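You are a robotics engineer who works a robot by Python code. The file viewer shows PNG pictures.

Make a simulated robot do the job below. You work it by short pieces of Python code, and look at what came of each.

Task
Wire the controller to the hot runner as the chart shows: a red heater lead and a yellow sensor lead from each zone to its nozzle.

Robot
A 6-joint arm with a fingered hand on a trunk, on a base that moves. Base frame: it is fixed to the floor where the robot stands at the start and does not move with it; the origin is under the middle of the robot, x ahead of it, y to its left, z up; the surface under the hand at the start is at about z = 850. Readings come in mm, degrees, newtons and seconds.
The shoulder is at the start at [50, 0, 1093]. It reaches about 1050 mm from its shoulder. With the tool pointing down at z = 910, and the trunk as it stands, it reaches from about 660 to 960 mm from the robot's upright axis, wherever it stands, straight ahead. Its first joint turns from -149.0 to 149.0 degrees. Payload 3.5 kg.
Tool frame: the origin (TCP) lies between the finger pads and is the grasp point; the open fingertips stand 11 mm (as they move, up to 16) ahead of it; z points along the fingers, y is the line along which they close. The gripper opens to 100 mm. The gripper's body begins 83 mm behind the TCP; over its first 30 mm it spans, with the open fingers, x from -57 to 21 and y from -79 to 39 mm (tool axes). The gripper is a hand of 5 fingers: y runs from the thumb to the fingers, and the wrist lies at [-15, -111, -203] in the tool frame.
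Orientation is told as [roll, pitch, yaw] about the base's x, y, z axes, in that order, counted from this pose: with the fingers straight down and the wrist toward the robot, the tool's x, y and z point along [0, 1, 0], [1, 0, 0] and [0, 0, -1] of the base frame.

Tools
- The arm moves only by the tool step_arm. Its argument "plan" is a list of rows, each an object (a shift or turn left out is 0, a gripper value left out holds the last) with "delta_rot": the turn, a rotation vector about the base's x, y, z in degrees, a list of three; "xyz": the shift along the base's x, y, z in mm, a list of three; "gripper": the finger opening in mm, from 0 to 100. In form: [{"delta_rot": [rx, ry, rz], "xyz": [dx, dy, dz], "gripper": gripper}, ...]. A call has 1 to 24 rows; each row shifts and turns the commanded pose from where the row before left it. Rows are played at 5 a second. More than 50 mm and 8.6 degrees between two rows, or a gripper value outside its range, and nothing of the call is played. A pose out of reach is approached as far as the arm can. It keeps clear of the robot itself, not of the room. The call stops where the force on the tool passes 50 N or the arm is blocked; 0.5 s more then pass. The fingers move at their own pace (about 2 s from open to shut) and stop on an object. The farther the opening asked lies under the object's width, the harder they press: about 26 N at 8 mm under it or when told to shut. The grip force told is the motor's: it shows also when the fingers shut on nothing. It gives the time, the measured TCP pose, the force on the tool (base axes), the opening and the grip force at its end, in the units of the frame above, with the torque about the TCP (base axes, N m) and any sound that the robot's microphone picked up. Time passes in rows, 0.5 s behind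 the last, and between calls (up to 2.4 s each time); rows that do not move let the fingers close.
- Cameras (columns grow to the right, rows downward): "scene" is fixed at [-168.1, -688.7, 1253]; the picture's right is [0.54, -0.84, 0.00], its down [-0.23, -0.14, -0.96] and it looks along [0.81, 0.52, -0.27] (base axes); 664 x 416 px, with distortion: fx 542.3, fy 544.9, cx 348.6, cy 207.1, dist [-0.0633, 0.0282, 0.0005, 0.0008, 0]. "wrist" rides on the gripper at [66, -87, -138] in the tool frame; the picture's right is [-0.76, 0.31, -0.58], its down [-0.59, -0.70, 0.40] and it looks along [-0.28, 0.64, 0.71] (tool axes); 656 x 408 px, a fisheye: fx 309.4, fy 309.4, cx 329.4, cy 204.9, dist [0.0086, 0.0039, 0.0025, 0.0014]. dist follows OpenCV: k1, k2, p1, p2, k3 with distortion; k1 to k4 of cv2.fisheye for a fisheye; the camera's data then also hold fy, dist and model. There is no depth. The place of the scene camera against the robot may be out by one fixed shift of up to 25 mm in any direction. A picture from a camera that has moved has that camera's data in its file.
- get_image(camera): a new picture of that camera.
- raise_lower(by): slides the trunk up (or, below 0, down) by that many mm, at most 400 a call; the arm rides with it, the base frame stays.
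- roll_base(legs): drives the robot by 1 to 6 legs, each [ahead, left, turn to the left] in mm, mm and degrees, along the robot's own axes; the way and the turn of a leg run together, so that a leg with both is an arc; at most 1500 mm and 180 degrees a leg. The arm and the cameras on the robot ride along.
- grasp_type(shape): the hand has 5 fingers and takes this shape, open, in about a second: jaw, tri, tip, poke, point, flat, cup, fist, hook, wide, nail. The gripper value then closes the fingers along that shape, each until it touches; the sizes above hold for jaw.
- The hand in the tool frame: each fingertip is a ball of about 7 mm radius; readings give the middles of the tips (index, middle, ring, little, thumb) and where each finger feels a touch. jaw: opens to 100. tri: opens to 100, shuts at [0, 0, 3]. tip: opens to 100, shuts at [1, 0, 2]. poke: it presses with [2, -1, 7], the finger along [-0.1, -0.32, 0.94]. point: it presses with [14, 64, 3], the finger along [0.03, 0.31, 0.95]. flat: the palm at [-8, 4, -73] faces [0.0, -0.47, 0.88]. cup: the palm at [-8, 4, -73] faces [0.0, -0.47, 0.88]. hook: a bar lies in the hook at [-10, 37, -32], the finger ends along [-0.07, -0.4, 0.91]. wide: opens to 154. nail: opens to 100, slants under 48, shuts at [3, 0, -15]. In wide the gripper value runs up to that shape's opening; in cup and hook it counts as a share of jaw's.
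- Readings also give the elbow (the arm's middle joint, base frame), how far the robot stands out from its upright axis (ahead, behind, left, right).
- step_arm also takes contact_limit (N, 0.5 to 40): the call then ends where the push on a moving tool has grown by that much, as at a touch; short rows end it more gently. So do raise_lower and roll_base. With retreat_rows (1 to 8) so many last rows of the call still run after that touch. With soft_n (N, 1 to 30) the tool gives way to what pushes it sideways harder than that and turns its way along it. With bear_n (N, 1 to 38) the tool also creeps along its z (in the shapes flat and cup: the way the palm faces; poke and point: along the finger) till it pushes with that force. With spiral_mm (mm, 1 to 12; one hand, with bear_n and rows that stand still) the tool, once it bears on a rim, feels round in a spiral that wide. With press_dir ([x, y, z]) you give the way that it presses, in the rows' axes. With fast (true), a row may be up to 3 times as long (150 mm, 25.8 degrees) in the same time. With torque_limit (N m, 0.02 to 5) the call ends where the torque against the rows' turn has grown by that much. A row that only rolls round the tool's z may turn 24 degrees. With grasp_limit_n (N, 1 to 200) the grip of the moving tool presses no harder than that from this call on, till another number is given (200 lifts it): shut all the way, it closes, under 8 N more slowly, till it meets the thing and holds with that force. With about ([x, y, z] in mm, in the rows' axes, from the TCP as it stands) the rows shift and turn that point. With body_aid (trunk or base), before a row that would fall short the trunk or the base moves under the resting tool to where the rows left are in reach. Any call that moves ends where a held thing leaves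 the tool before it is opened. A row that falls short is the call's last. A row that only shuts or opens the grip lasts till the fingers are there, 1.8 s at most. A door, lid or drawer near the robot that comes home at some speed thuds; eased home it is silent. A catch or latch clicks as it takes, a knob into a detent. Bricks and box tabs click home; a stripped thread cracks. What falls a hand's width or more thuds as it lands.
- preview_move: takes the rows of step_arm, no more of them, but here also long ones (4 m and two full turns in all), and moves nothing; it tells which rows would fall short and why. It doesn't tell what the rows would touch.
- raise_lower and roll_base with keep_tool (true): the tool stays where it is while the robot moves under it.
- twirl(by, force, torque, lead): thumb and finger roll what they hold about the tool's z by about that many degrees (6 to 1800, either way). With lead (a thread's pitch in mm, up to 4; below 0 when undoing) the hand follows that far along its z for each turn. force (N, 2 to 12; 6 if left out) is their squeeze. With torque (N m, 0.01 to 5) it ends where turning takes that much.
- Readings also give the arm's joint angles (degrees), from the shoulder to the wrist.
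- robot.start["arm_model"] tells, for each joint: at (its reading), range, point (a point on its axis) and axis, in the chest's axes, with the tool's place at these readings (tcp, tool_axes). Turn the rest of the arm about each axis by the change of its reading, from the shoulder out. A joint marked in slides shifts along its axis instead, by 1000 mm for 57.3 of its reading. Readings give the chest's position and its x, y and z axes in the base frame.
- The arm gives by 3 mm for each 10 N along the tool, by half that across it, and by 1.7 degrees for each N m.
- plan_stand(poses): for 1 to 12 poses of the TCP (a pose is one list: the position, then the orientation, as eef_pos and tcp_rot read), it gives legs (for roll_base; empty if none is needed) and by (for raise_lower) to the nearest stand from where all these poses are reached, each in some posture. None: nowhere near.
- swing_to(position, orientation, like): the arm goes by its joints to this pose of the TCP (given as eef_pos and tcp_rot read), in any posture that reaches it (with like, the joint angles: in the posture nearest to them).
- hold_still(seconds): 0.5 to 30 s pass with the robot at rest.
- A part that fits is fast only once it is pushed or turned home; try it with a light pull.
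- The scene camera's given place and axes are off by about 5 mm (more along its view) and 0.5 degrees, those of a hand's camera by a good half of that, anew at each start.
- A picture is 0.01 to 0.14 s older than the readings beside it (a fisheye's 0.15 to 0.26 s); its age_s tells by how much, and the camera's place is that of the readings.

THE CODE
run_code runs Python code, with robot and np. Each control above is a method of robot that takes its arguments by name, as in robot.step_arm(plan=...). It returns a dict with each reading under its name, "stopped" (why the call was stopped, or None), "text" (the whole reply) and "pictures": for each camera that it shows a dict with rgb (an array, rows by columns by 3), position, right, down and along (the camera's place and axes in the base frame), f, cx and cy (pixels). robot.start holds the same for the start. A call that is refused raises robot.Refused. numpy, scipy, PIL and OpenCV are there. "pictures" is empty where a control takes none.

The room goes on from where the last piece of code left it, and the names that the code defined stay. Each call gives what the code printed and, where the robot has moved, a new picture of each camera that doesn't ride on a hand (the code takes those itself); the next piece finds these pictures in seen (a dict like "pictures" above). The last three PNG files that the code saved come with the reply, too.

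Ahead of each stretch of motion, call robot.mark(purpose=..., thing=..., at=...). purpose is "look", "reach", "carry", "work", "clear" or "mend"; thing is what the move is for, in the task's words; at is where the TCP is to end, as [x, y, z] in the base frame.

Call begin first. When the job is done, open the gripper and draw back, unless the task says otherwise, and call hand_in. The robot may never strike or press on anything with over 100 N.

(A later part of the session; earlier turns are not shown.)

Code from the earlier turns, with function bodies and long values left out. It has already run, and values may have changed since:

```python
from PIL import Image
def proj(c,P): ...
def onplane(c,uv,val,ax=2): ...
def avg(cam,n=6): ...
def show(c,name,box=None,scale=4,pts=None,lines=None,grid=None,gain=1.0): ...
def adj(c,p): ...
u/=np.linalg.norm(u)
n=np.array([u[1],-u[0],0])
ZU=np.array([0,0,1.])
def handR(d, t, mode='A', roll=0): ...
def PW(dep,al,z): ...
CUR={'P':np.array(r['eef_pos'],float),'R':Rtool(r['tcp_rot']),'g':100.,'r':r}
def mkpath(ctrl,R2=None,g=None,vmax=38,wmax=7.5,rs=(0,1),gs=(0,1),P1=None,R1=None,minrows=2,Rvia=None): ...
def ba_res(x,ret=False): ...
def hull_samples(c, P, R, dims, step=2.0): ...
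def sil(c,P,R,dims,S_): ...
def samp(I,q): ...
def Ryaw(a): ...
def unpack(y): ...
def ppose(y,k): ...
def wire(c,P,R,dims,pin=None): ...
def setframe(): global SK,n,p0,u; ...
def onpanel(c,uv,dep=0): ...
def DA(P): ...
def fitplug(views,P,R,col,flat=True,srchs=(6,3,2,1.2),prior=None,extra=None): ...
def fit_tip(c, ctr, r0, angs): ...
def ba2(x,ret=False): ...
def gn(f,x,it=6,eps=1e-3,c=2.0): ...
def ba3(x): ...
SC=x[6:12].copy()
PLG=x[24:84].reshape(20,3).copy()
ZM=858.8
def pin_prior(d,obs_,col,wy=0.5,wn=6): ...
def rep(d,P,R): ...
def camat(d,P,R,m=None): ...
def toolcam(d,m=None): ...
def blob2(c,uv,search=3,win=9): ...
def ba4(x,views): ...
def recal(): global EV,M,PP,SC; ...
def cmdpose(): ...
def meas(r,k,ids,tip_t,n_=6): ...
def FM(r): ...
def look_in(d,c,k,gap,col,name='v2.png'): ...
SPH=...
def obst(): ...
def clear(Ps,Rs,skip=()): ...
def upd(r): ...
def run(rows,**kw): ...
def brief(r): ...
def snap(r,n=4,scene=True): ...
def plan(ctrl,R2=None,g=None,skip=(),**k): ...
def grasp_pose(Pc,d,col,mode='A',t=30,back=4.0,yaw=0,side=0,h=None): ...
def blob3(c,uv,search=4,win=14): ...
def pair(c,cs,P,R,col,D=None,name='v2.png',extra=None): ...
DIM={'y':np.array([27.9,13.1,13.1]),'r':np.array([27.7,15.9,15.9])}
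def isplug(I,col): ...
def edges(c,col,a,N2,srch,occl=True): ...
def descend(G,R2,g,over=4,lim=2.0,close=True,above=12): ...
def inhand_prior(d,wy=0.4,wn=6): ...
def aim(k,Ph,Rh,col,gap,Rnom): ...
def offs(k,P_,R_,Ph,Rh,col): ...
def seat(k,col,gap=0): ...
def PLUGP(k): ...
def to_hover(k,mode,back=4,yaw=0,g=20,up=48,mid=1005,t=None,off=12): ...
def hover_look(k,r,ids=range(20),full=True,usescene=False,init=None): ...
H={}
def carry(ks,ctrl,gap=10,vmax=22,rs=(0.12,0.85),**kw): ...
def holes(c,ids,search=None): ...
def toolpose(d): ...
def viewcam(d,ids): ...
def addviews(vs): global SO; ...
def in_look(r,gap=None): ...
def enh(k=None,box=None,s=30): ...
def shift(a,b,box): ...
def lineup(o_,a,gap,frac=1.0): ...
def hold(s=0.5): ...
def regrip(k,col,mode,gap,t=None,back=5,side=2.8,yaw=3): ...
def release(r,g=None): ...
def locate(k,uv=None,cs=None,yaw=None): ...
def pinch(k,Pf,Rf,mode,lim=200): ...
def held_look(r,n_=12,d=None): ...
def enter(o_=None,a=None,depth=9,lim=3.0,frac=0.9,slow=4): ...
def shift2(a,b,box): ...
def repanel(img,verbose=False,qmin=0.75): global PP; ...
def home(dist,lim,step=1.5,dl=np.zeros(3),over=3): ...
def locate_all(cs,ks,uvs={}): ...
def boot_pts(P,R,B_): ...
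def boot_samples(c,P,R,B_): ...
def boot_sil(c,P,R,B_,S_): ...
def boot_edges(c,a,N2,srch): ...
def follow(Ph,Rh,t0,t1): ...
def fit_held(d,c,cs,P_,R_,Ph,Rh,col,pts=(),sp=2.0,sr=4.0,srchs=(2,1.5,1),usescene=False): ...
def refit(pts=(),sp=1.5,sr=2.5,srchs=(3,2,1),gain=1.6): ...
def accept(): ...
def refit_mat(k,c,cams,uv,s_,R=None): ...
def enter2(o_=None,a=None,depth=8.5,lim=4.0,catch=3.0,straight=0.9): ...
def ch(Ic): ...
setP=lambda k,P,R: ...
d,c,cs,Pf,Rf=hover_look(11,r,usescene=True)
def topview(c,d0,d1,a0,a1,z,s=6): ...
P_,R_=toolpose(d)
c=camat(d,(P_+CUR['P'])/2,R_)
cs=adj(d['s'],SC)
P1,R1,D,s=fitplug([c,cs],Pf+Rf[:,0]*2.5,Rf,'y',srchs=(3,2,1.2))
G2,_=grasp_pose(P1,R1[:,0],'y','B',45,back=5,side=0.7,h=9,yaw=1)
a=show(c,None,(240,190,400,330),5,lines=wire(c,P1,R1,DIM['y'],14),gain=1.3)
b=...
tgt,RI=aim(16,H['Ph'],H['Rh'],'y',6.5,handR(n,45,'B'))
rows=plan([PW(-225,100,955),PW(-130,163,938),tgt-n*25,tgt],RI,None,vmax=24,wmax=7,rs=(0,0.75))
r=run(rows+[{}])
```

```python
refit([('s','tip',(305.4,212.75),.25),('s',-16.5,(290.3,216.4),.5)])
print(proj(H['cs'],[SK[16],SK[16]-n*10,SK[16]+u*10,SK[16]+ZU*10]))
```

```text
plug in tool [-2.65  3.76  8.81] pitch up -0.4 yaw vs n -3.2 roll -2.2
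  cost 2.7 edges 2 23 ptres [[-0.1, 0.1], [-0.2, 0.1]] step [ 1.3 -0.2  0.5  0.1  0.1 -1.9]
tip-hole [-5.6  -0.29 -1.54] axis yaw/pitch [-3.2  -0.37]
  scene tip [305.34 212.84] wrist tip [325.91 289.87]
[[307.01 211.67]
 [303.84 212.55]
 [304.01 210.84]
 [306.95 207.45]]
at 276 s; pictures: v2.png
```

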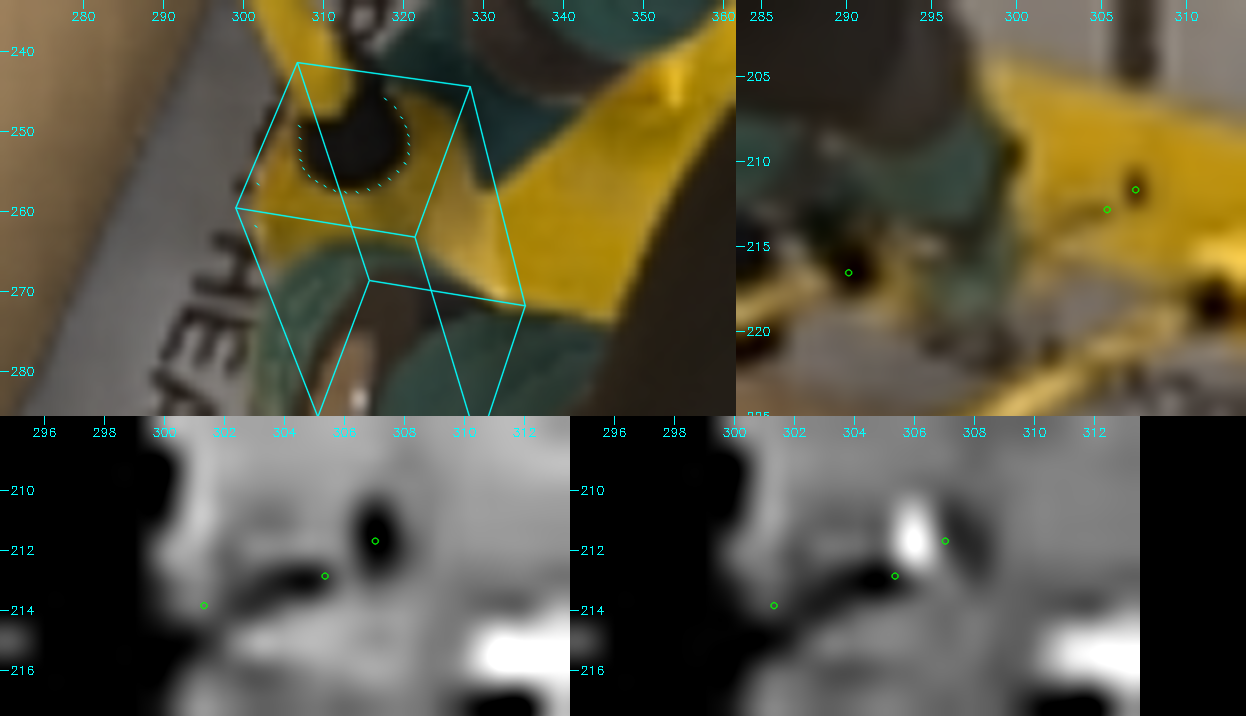

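```python
r=enter2([-5.5,-0.1,-1.4]); r=hold(); in_look(r)
```

```text
t 279.2 DA [-30.9 161.  910.2] cmd [-30.5 160.8 908.5] F [ 0.6  0.4 -0.6] M [  2. -10.  40.] gf 25.6 tips [1.9, 13.2, 2.6] [-0.4, -7.9, 2.0] q [14, 51, -67, -132]
  >> touch: [[0.8, 9.9, 3.4], -, -, -, [-0.3, -3.2, 2.6]]
  >> stopped in row 10: the force on the tool changed by as much as was asked; the commanded pose now lies on the r
t 279.7 DA [-31.  161.3 910.1] cmd [-30.8 161.1 908.7] F [ 0.6  1.3 -0.2] M [-13.  18.  80.] gf 25.8 tips [0.6, 12.0, 3.2] [-0.4, -7.9, 2.4] q [14, 51, -67, -132]
  >> touch: [[-0.7, 9.8, 2.5], -, -, -, [0.6, -2.7, 2.1]]
holes 1 gap by hand 9.0 body off axis [-0.8  0.4]
at 280 s; pictures: scene, v2.png
```

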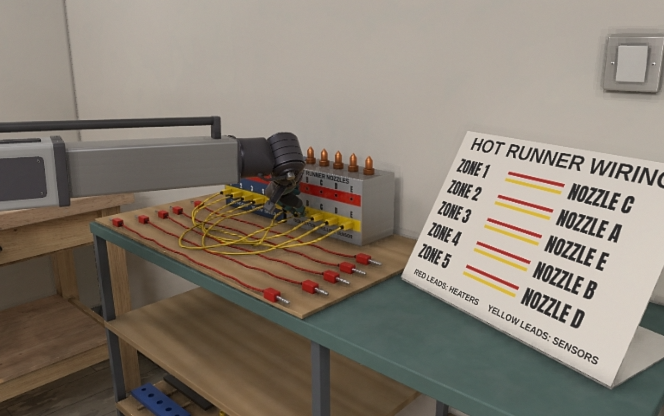

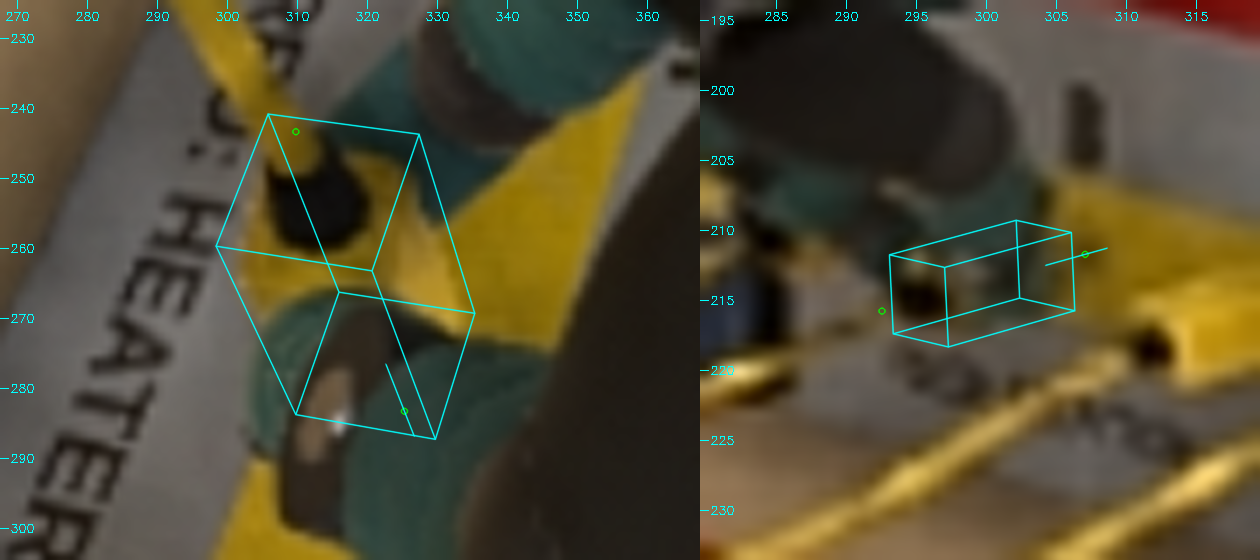

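```python
r=home(17,19,dl=u*1.2+ZU*0.2,over=3)
if 'snap' in r['text']:
    r=release(r); in_look(r,0)
else:
    r=hold(); in_look(r)
```

```text
t 282.1 DA [-18.4 163.4 910.3] cmd [-13.5 161.7 908.9] F [-12.9   3.7  -1.1] M [ 24.  35. 130.] gf 26.3 tips [2.1, 12.6, 3.6] [2.2, -8.3, 1.4] q [15, 51, -67, -131]
  >> touch: [[2.2, 9.2, 2.9], -, -, -, [2.0, -3.7, 1.9]]
  >> heard: snap
t 284.1 DA [-21.6 162.4 909.1] cmd [-21.3 162.7 909.1] F [ 0.1  0.5 -0.2] M [12. -8. 20.] gf 0.1 tips [0.1, 20.6, 3.4] [-0.4, -19.9, 2.6] q [15, 51, -66, -131]
holes 1 gap by hand -0.1 body off axis [ 1.28 -0.05]
at 284 s; pictures: scene, v2.png
```

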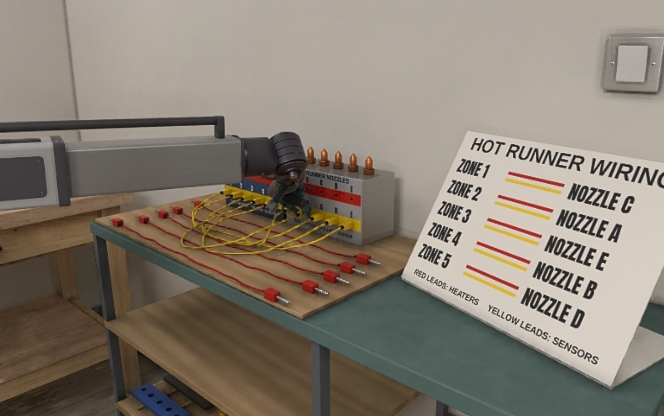

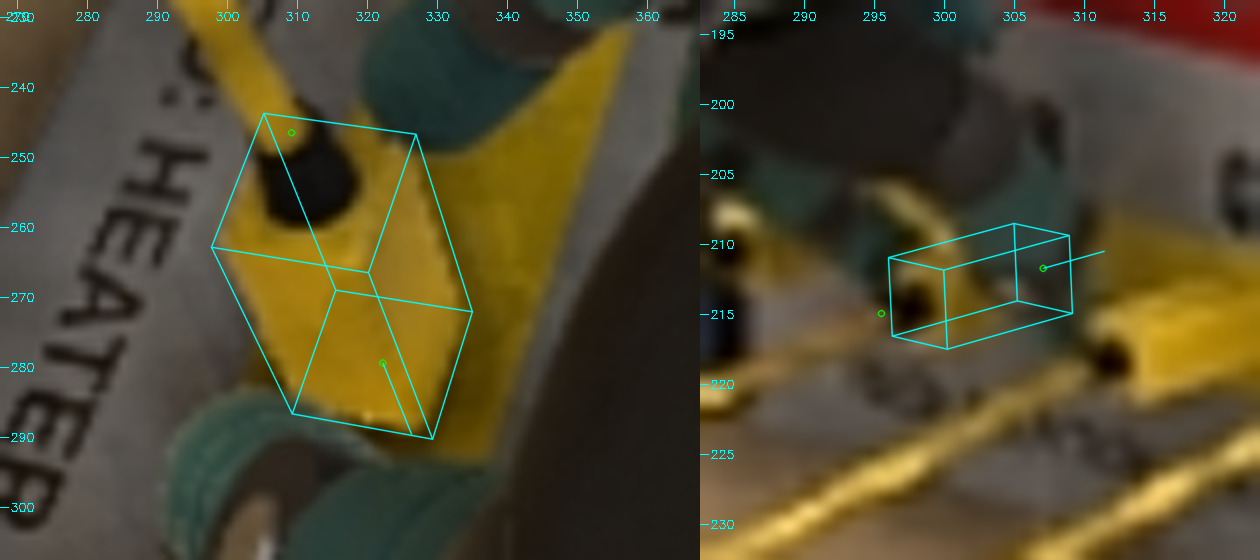

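```python
cs=adj(avg('scene',24),SC); cw=H['c']
a=show(cs,None,(100,160,390,315),5,grid=10,gain=1.25); Image.fromarray(a).save('v1.png')
im,px=topview(cs,-320,0,-130,600,ZM+4,s=2); Image.fromarray(im).save('v2.png')
Image.fromarray(show(cw,None,(0,0,656,408),2,gain=1.4)).save('v3.png')
print(SPH.round(0)); print(DA(np.array([-99,264,0])))
```

```text
[[   0.   17.    3.    7.]
 [   0.  -17.    3.   10.]
 [   3.   25.  -35.    9.]
 [ -12.   25.  -33.    9.]
 [ -29.   21.  -37.    9.]
 [ -45.   14.  -45.    9.]
 [  10.   27.  -85.   13.]
 [ -12.   27.  -85.   13.]
 [ -30.   22.  -85.   13.]
 [ -46.   13.  -85.   13.]
 [   0.  -28.  -15.   11.]
 [   0.  -42.  -50.   13.]
 [   3.  -50.  -90.   20.]
 [  -9.  -12.  -32.    8.]
 [ -24.  -16.  -40.    8.]
 [ -34.  -16.  -48.    8.]
 [ -15.  -30. -105.   38.]
 [ -15.  -65. -142.   42.]
 [ -15.  -88. -172.   42.]
 [ -15. -111. -203.   75.]
 [  70.  -96. -148.   26.]]
[-908.2   253.09    0.  ]
at 284 s; pictures: v1.png, v2.png, v3.png
```

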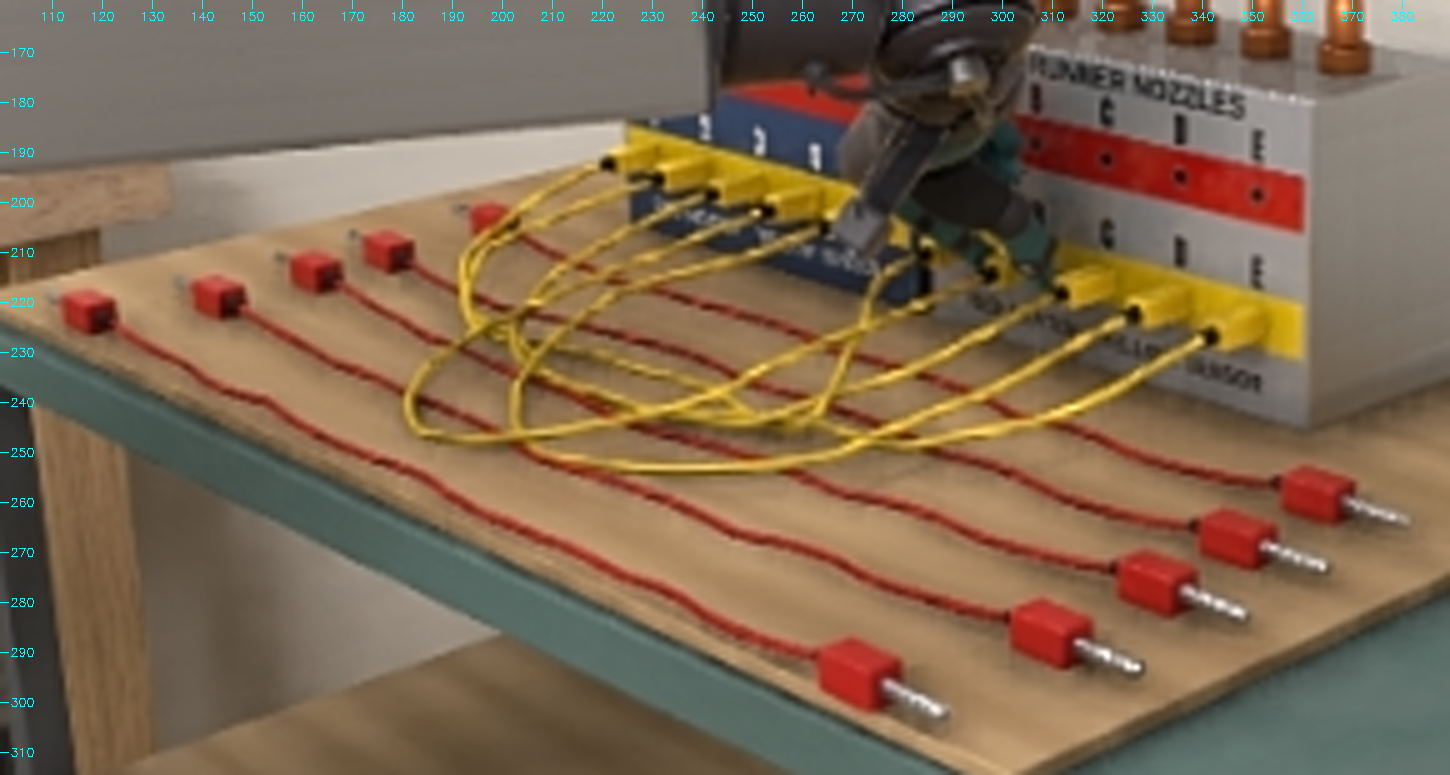

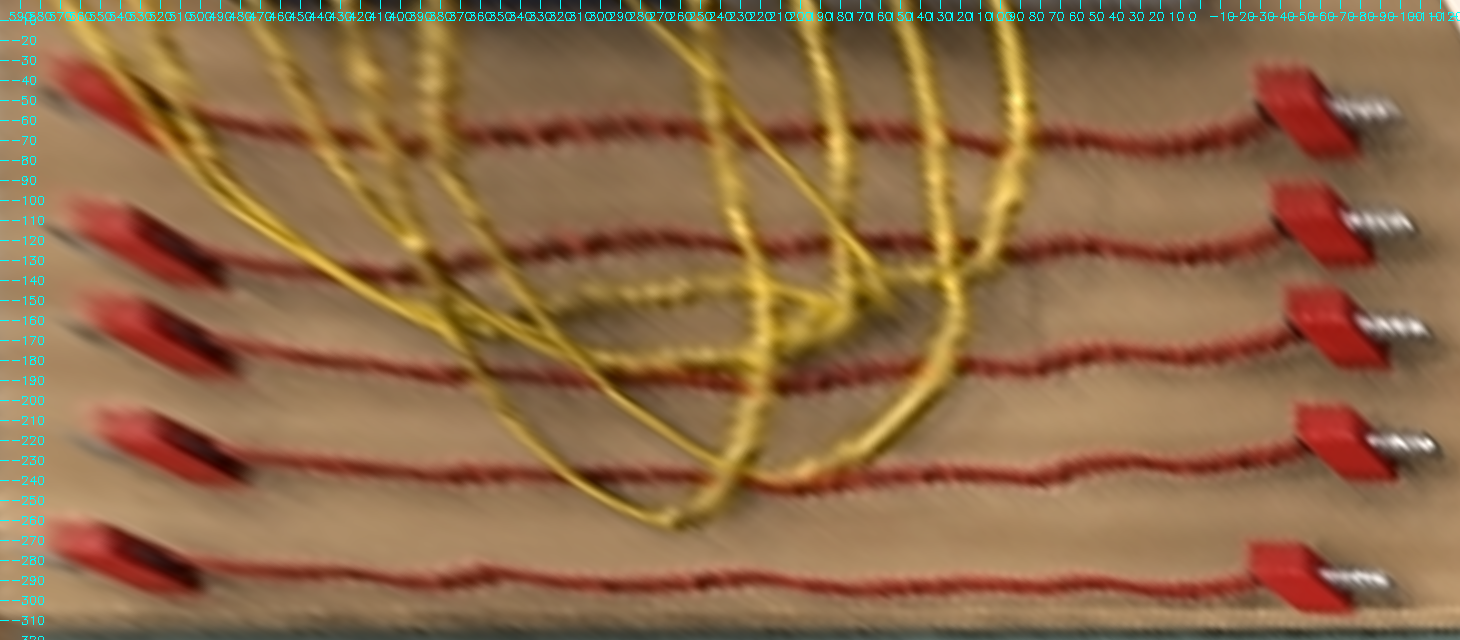

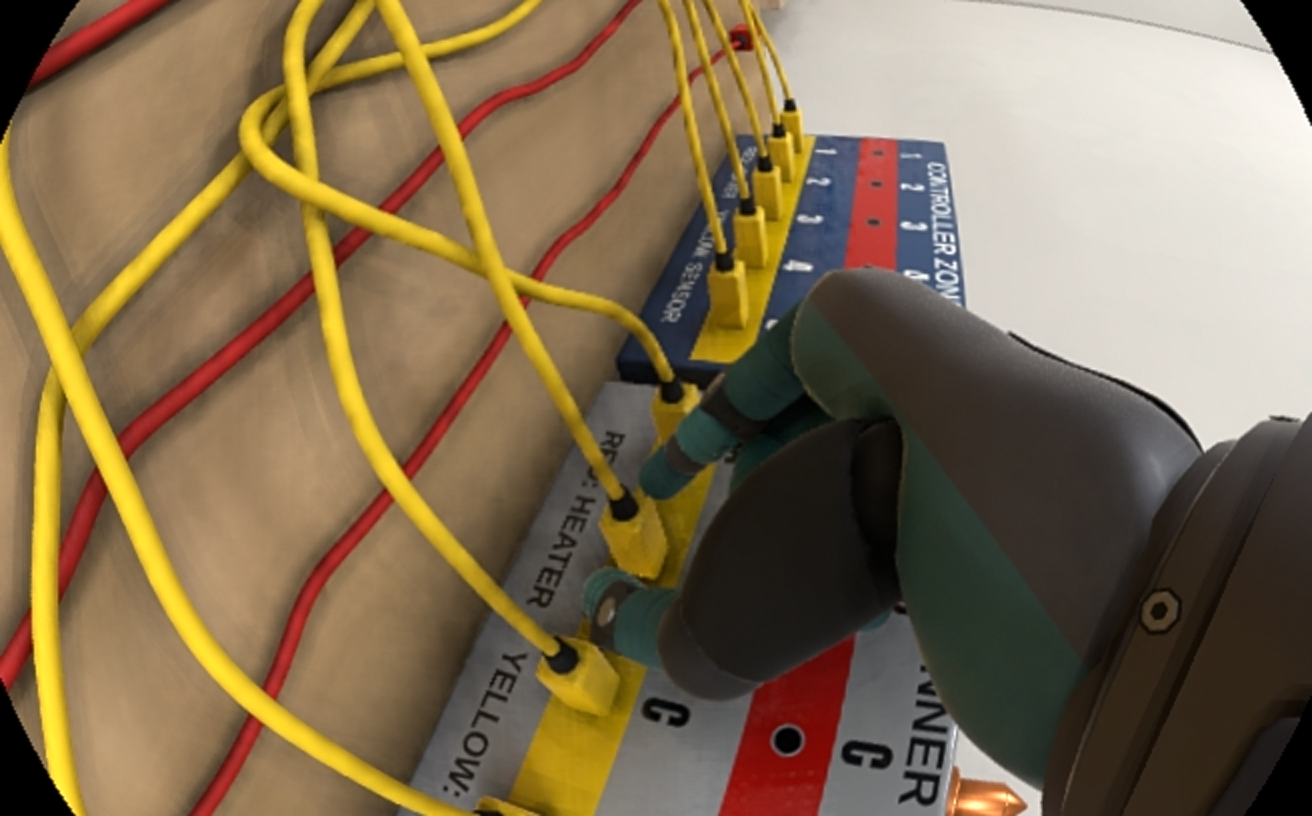

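```python
rows,G=to_hover(8,'A',back=-2,g=22,up=52,off=10)
robot.mark(purpose='reach',thing='left plug of the first red heater lead',at=(G+u*28).tolist())
r=run(rows+[{}]); d,c,cs,Pf,Rf=hover_look(8,r)
```

```text
17 rows; every row is in reach {'p17': (14.9, 0, 1), 'p15': (16.6, 0, 0), 'p16': (4.9, 0, 1)} hover [-70.08 521.32 923.57]
t 288.3 DA [-71.2 520.9 923.7] cmd [-69.9 521.8 923.8] F [-0.5 -0.3  0.7] M [-33.  15. -10.] gf 0.1 tips [0.0, 18.0, 3.7] [0.0, -19.0, 2.3] q [12, 19, -47, 17]
plug [-61.26 520.04 866.75] moved [-1.23 -0.32  0.23] cost 2.3 26
at 288 s; pictures: scene, v1.png
```

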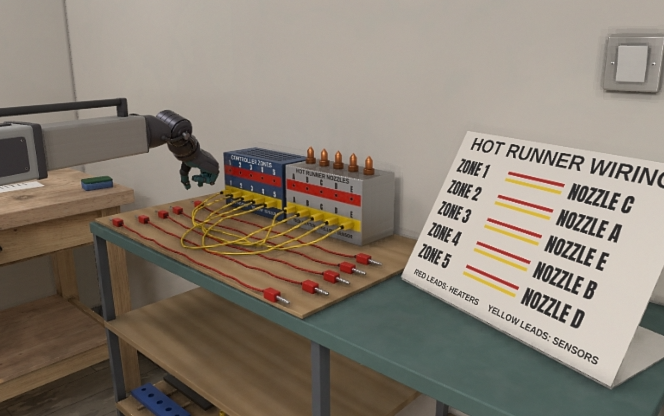

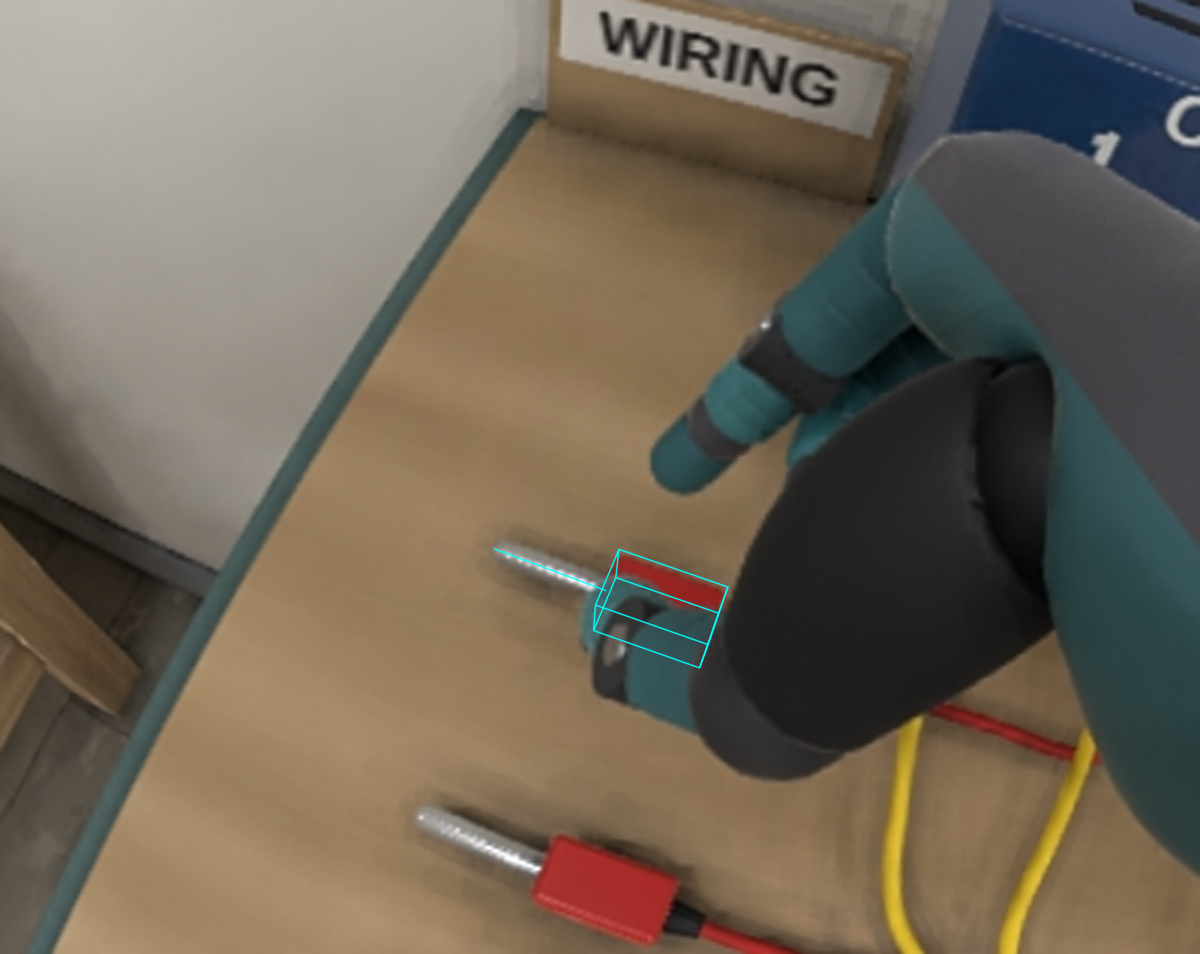

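```python
P6,R6=refit_mat(6,c,[c],(100+417/3,90+815/3),43.85); setP(6,P6,R6)
G,R_g=grasp_pose(Pf,Rf[:,0],'r','A',30,back=-30,side=0.3,h=9.5); print(DA(G))
rows,Ps,Rs=mkpath([G+ZU*50,G+ZU*35,G+ZU*12],R_g,16,vmax=12,wmax=2); print(clear(Ps+[G],Rs+[R_g]))
rows+=[{'xyz':[0,0,-4.5]}]*2+[{'xyz':[0,0,-1.5]}]*2
r=run(rows,contact_limit=2.5)
if not r['stopped'] or CUR['P'][2]-G[2]<1.5:
    r=run([{'gripper':0},{}],grasp_limit_n=6)
    d=snap(r,n=4,scene=False); ct=toolcam(d); Image.fromarray(show(ct,None,(200,150,450,400),4,gain=1.3)).save('v1.png')
```

```text
plug [-130.49  511.55  866.75] moved [-1.78  1.02 -3.09] cost 10.4 63
[-60.65 548.43 871.07]
{'p10': (5.3, 7, 9), 'mat': (14.3, 7, 10)}
t 291.7 DA [-61.  548.7 872.5] cmd [-61.  548.5 870.5] F [-1.1 -0.2  1. ] M [  2. -10. -10.] gf 0.0 tips [1.4, 15.4, 2.5] [0.6, -15.6, 2.3] q [13, 20, -43, 17]
  >> touch: [-, -, -, -, [-5.9, -16.0, 10.6]]
t 293.6 DA [-61.  548.7 872.3] cmd [-60.9 548.3 871.1] F [-0.3 -0.3  0.8] M [  6.  21. -20.] gf 3.3 tips [1.0, 12.9, 3.7] [0.9, -3.3, 2.7] q [13, 20, -43, 17]
  >> touch: [[0.8, 8.0, 5.3], -, -, -, [-0.3, 2.5, 4.0]]
at 294 s; pictures: scene, v1.png
```

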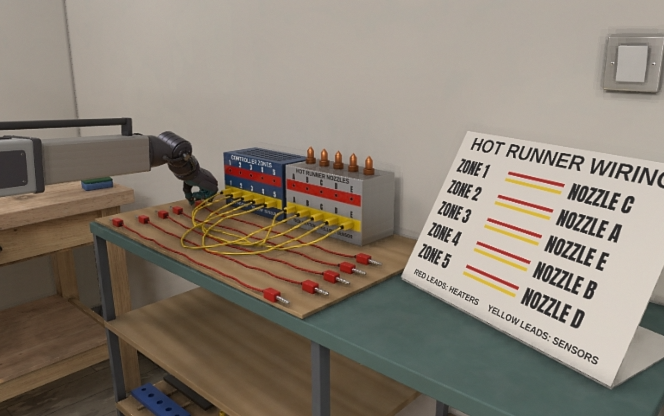

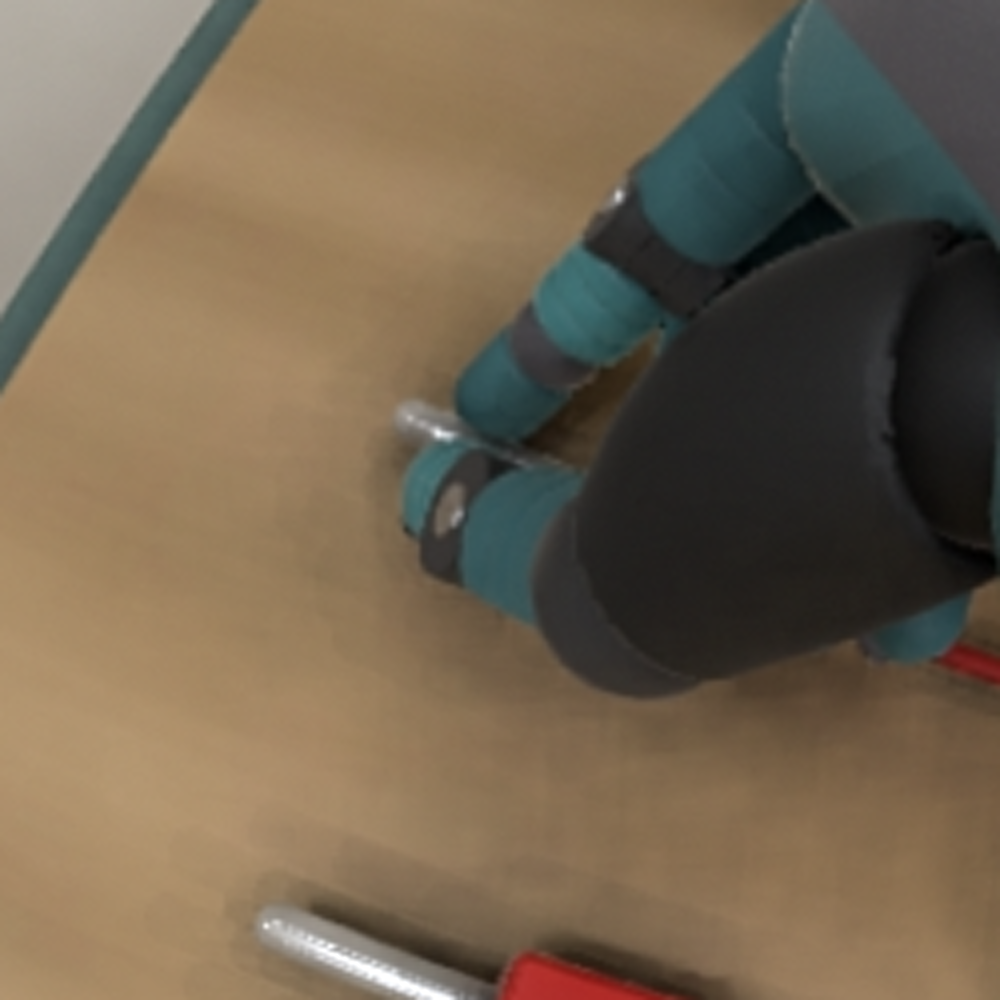

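```python
dl=u*36-n*10+ZU*1.5
robot.mark(purpose='carry',thing='red heater plug out from beside the yellow cable',at=(CUR['P']+dl).tolist())
rows,Ps,Rs=mkpath([CUR['P']+ZU*1.5+u*5,CUR['P']+dl],None,None,vmax=10)
r=run(rows+[{'gripper':25.}],grasp_limit_n=6)
xh=CUR['R'][:,0].copy(); xh[2]=0; xh/=np.linalg.norm(xh)
dl=-xh*33+CUR['R'][:,1]*2.5
robot.mark(purpose='reach',thing='body of the red heater plug',at=(CUR['P']+dl).tolist())
rows,Ps,Rs=mkpath([CUR['P']+CUR['R'][:,1]*2.5-xh*4,CUR['P']+dl],None,None,vmax=9)
r=run(rows+[{}],grasp_limit_n=200)
PLG[8,:2]=(CUR['P']+xh*5)[:2]
d,c,cs,Pf,Rf=hover_look(8,r)
```

```text
t 295.5 DA [-70.6 584.1 871.1] cmd [-70.7 584.3 872.5] F [0.4 0.6 0.8] M [  6.  21. -30.] gf 0.1 tips [-0.2, 18.3, 4.1] [0.7, -21.1, 2.7] q [13, 17, -42, 21]
t 296.8 DA [-69.1 551.6 873.3] cmd [-69.2 551.1 872.5] F [ 0.3  0.9 -0.9] M [20.  3.  0.] gf 0.0 tips [-0.2, 18.3, 4.1] [0.7, -21.1, 2.7] q [13, 19, -43, 17]
plug [-69.04 556.11 866.75] moved [0. 0. 0.] cost 0.0 3
at 297 s; pictures: scene, v1.png
```

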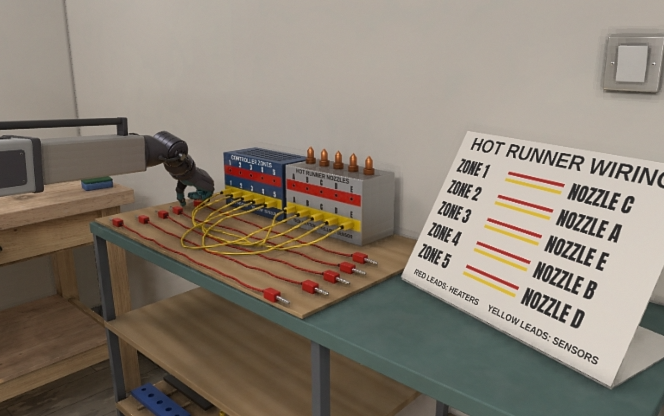

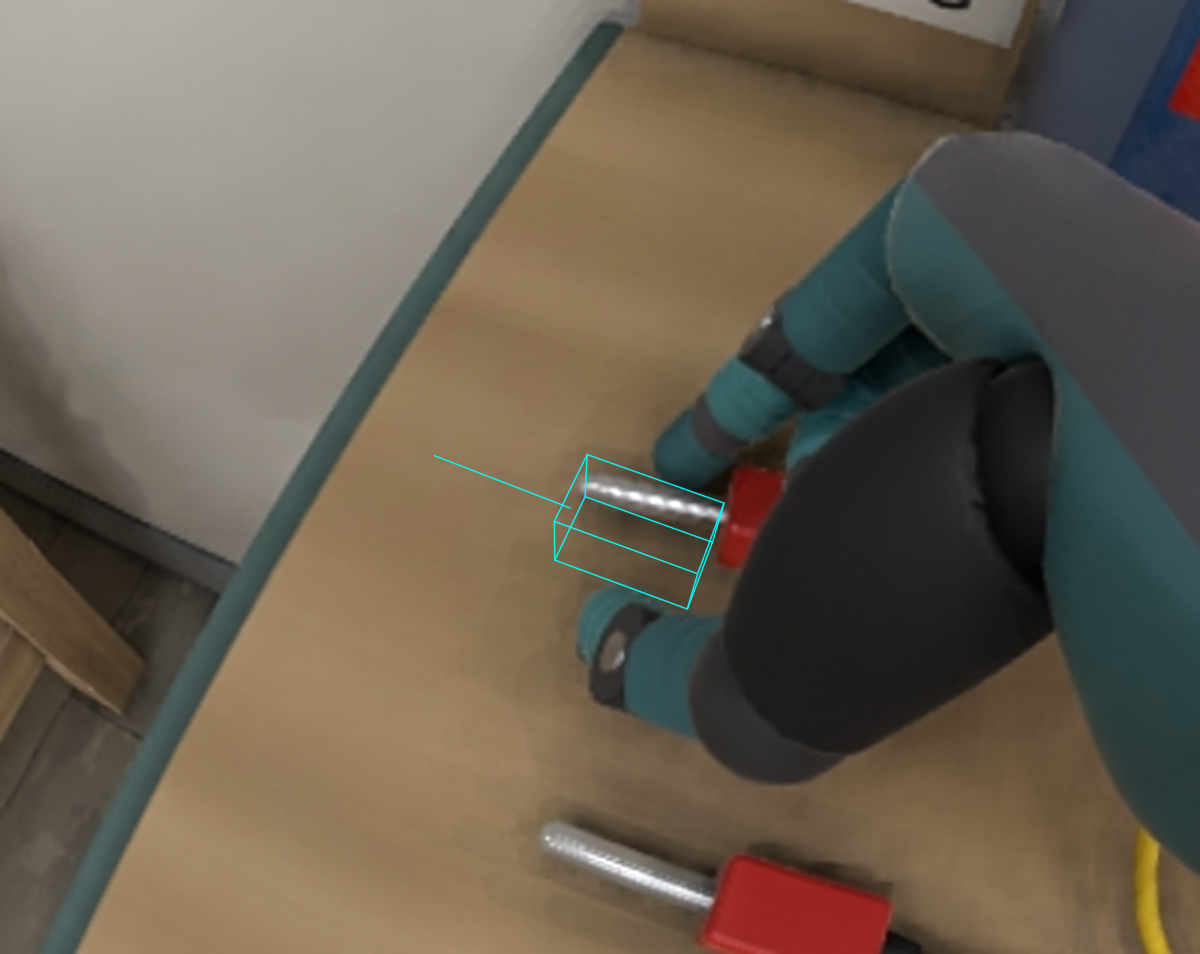

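```python
T1=onplane(c,(293.0,251.3),ZM+7.95)[0]; T0=onplane(c,(341.3,262.3),ZM+7.95)[0]; ax=(T1-T0)/np.linalg.norm(T1-T0)
print(DA(T1),DA(T0),np.degrees(np.arctan2(ax@n,ax@u)), 'tool y of pin', CUR['R'].T@(T1-CUR['P']),CUR['R'].T@(T0-CUR['P']))
cs=adj(avg('scene',16),SC); locate(18,(358.0,257.5),cs)
im,px=topview(cs,-200,0,-130,600,ZM+4,s=2); Image.fromarray(im).save('v2.png')
```

```text
[-62.97 569.97 866.75] [-59.99 540.92 866.75] -5.84752862906263 tool y of pin [13.62  5.63 14.5 ] [-11.44   9.52   0.03]
18 [-66.09 -53.19 866.75] yaw -101.0 21 4.0
at 297 s; pictures: v2.png
```

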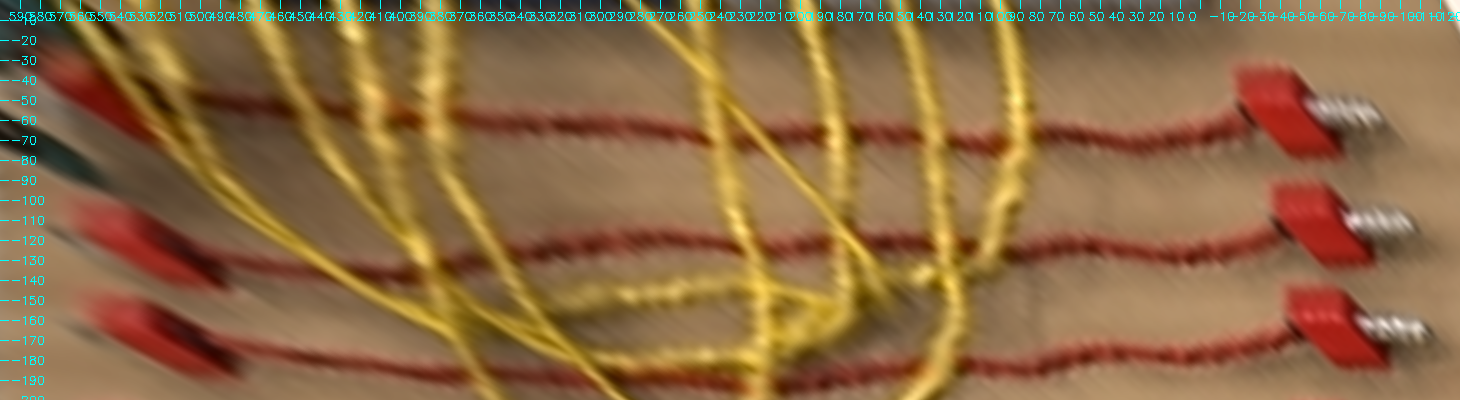

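```python
robot.mark(purpose='mend',thing='red heater plug out from beside the yellow cable',at=(CUR['P']+u*32).tolist())
r=run([{'xyz':(CUR['R'][:,1]*3-ZU*1.0).tolist(),'gripper':0},{'gripper':0},{}],grasp_limit_n=6)
dl=u*33-n*7+ZU*1.0
rows,Ps,Rs=mkpath([CUR['P']+ZU*1.0+u*5-n*4,CUR['P']+dl],None,None,vmax=10)
r=run(rows+[{'gripper':34.},{}],grasp_limit_n=6)
d=snap(r,n=6); P_,R_=toolpose(d); c=camat(d,(P_+CUR['P'])/2,R_); Image.fromarray(show(c,None,(200,150,450,400),4,gain=1.3,grid=10)).save('v1.png')
```

```text
t 297.9 DA [-66.3 548.3 871.7] cmd [-66.6 551.1 871.2] F [-0.2 -0.   0.6] M [16. 23.  0.] gf 0.1 tips [1.4, 16.7, 3.2] [1.0, -9.5, 3.2] q [13, 19, -43, 17]
  >> touch: [-, -, -, -, [-5.2, -11.4, 12.3]]
t 304.4 DA [-74.8 584.3 872.6] cmd [-73.5 584.  872.6] F [ 0.  -0.2 -0.1] M [31. -5. 10.] gf 0.0 tips [0.3, 23.3, 4.7] [-0.5, -24.8, 2.3] q [13, 16, -42, 21]
at 304 s; pictures: scene, v1.png
```

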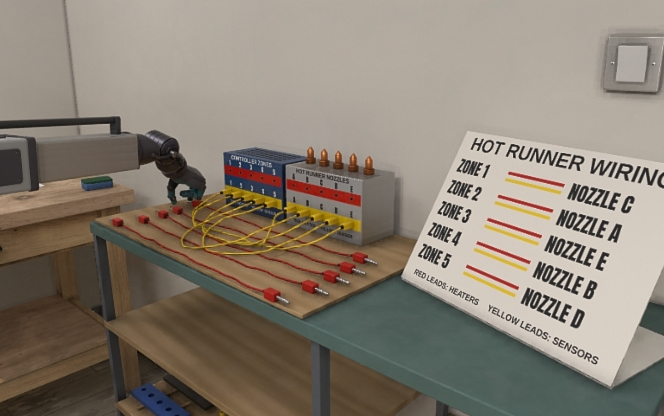

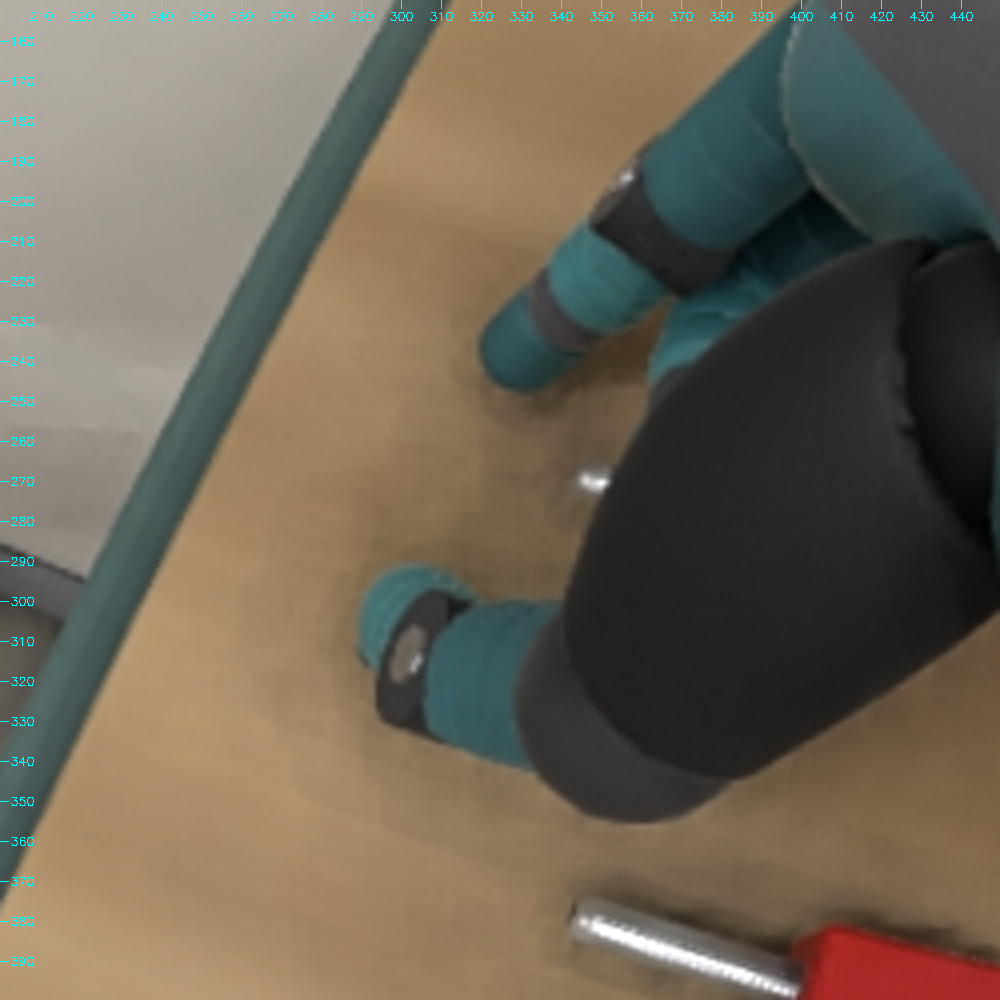

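```python
T1=onplane(c,(343.8,269.3),ZM+7.95)[0]; print(DA(T1))
cs=adj(avg('scene',24),SC); locate(18,(357.0,257.5),cs)
L=[]
for yw in (-12,):
    ax=u*np.cos(np.radians(yw))+n*np.sin(np.radians(yw)); P=T1-ax*43.85; R=np.stack([ax,np.cross(ZU,ax),ZU],1); L+=wire(cs,P,R,DIM['r'],30); print(DA(P))
a=show(cs,None,(165,180,235,225),12,grid=5,gain=1.3,lines=L); b=show(cs,None,(165,180,235,225),12,grid=5,gain=1.3)
Image.fromarray(np.vstack([a,b])).save('v1.png')
Image.fromarray(show(c,None,(0,0,656,408),2,gain=1.3)).save('v2.png')
```

```text
[-68.43 571.18 866.75]
18 [-65.87 -53.02 866.75] yaw -104.2 21 3.5
[-59.32 528.29 866.75]
at 304 s; pictures: v1.png, v2.png
```

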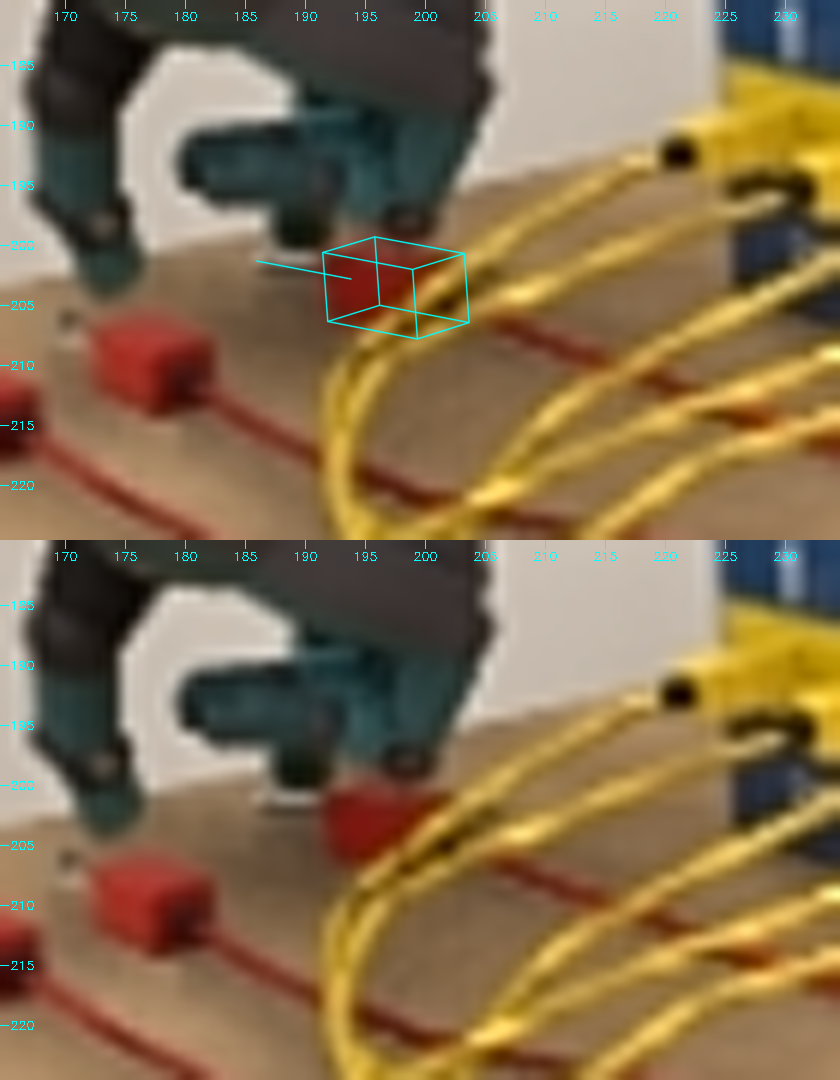

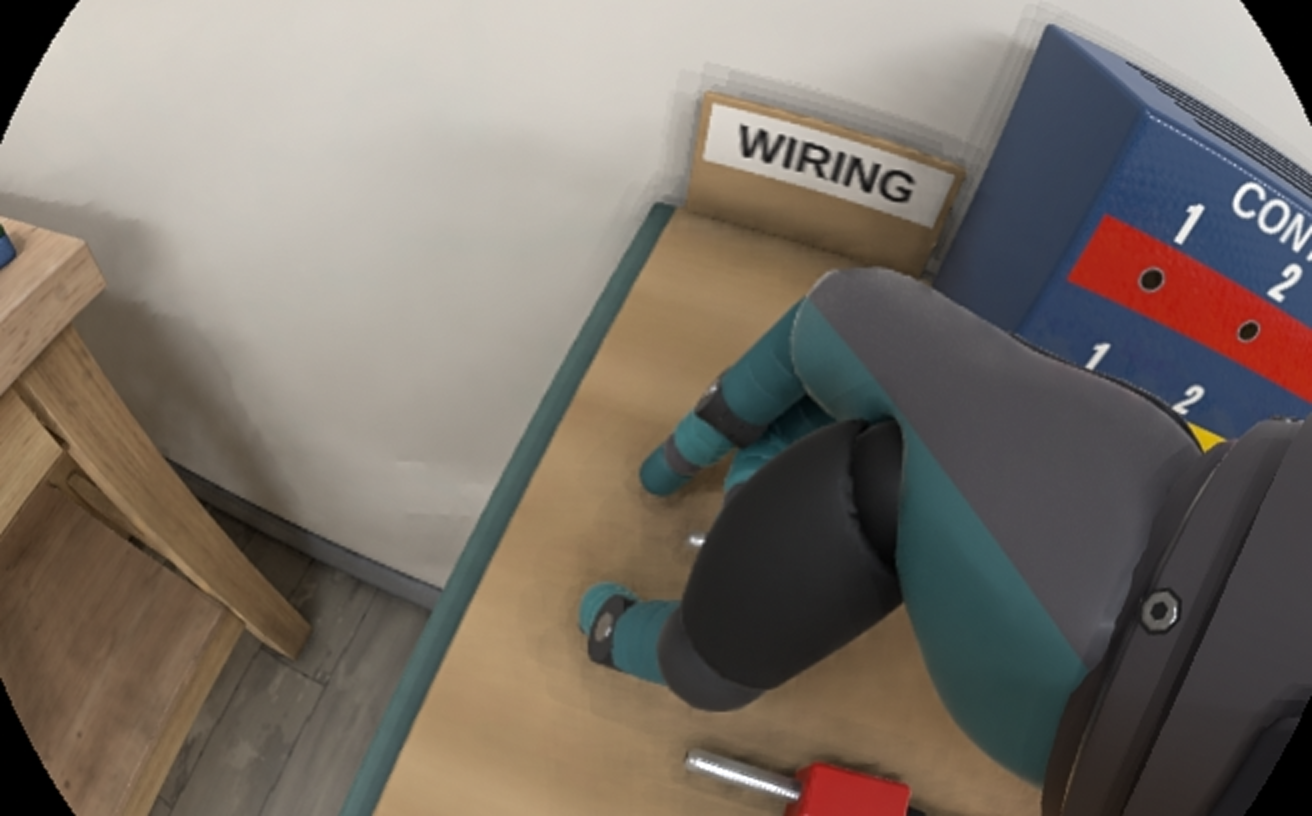

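```python
Pf,Rf=P.copy(),R.copy(); Pf[2]=ZM+7.95
G,R_g=grasp_pose(Pf,Rf[:,0],'r','A',18,back=-6.5,side=0.5,h=10,yaw=-8); print(DA(G), np.degrees(np.arctan2(R_g[:,0]@n,R_g[:,0]@u)))
rows,Ps,Rs=mkpath([CUR['P']+ZU*4+n*6-u*8,G+u*12+ZU*4,G],R_g,None,vmax=10,wmax=3,rs=(0,.7)); print(len(rows),clear(Ps,Rs))
robot.mark(purpose='mend',thing='front of the red heater plug body',at=G.tolist())
r=run(rows+[{}],grasp_limit_n=200)
d=snap(r,n=6); P_,R_=toolpose(d); c=camat(d,(P_+CUR['P'])/2,R_); Image.fromarray(show(c,None,(200,150,450,400),4,gain=1.3,grid=10,lines=wire(c,Pf,Rf,DIM['r'],30))).save('v1.png')
```

```text
[-61.1  533.63 871.84] -3.999999999999998
8 {'p10': (5.0, 8, 5), 'mat': (15.8, 0, 10)}
t 306.6 DA [-60.2 533.2 872.2] cmd [-61.2 533.6 871.7] F [-0.4  0.4  0.4] M [-16. -23. -30.] gf 0.0 tips [0.3, 23.3, 4.7] [-0.5, -24.8, 2.3] q [14, 10, -48, 13]
at 307 s; pictures: scene, v1.png
```

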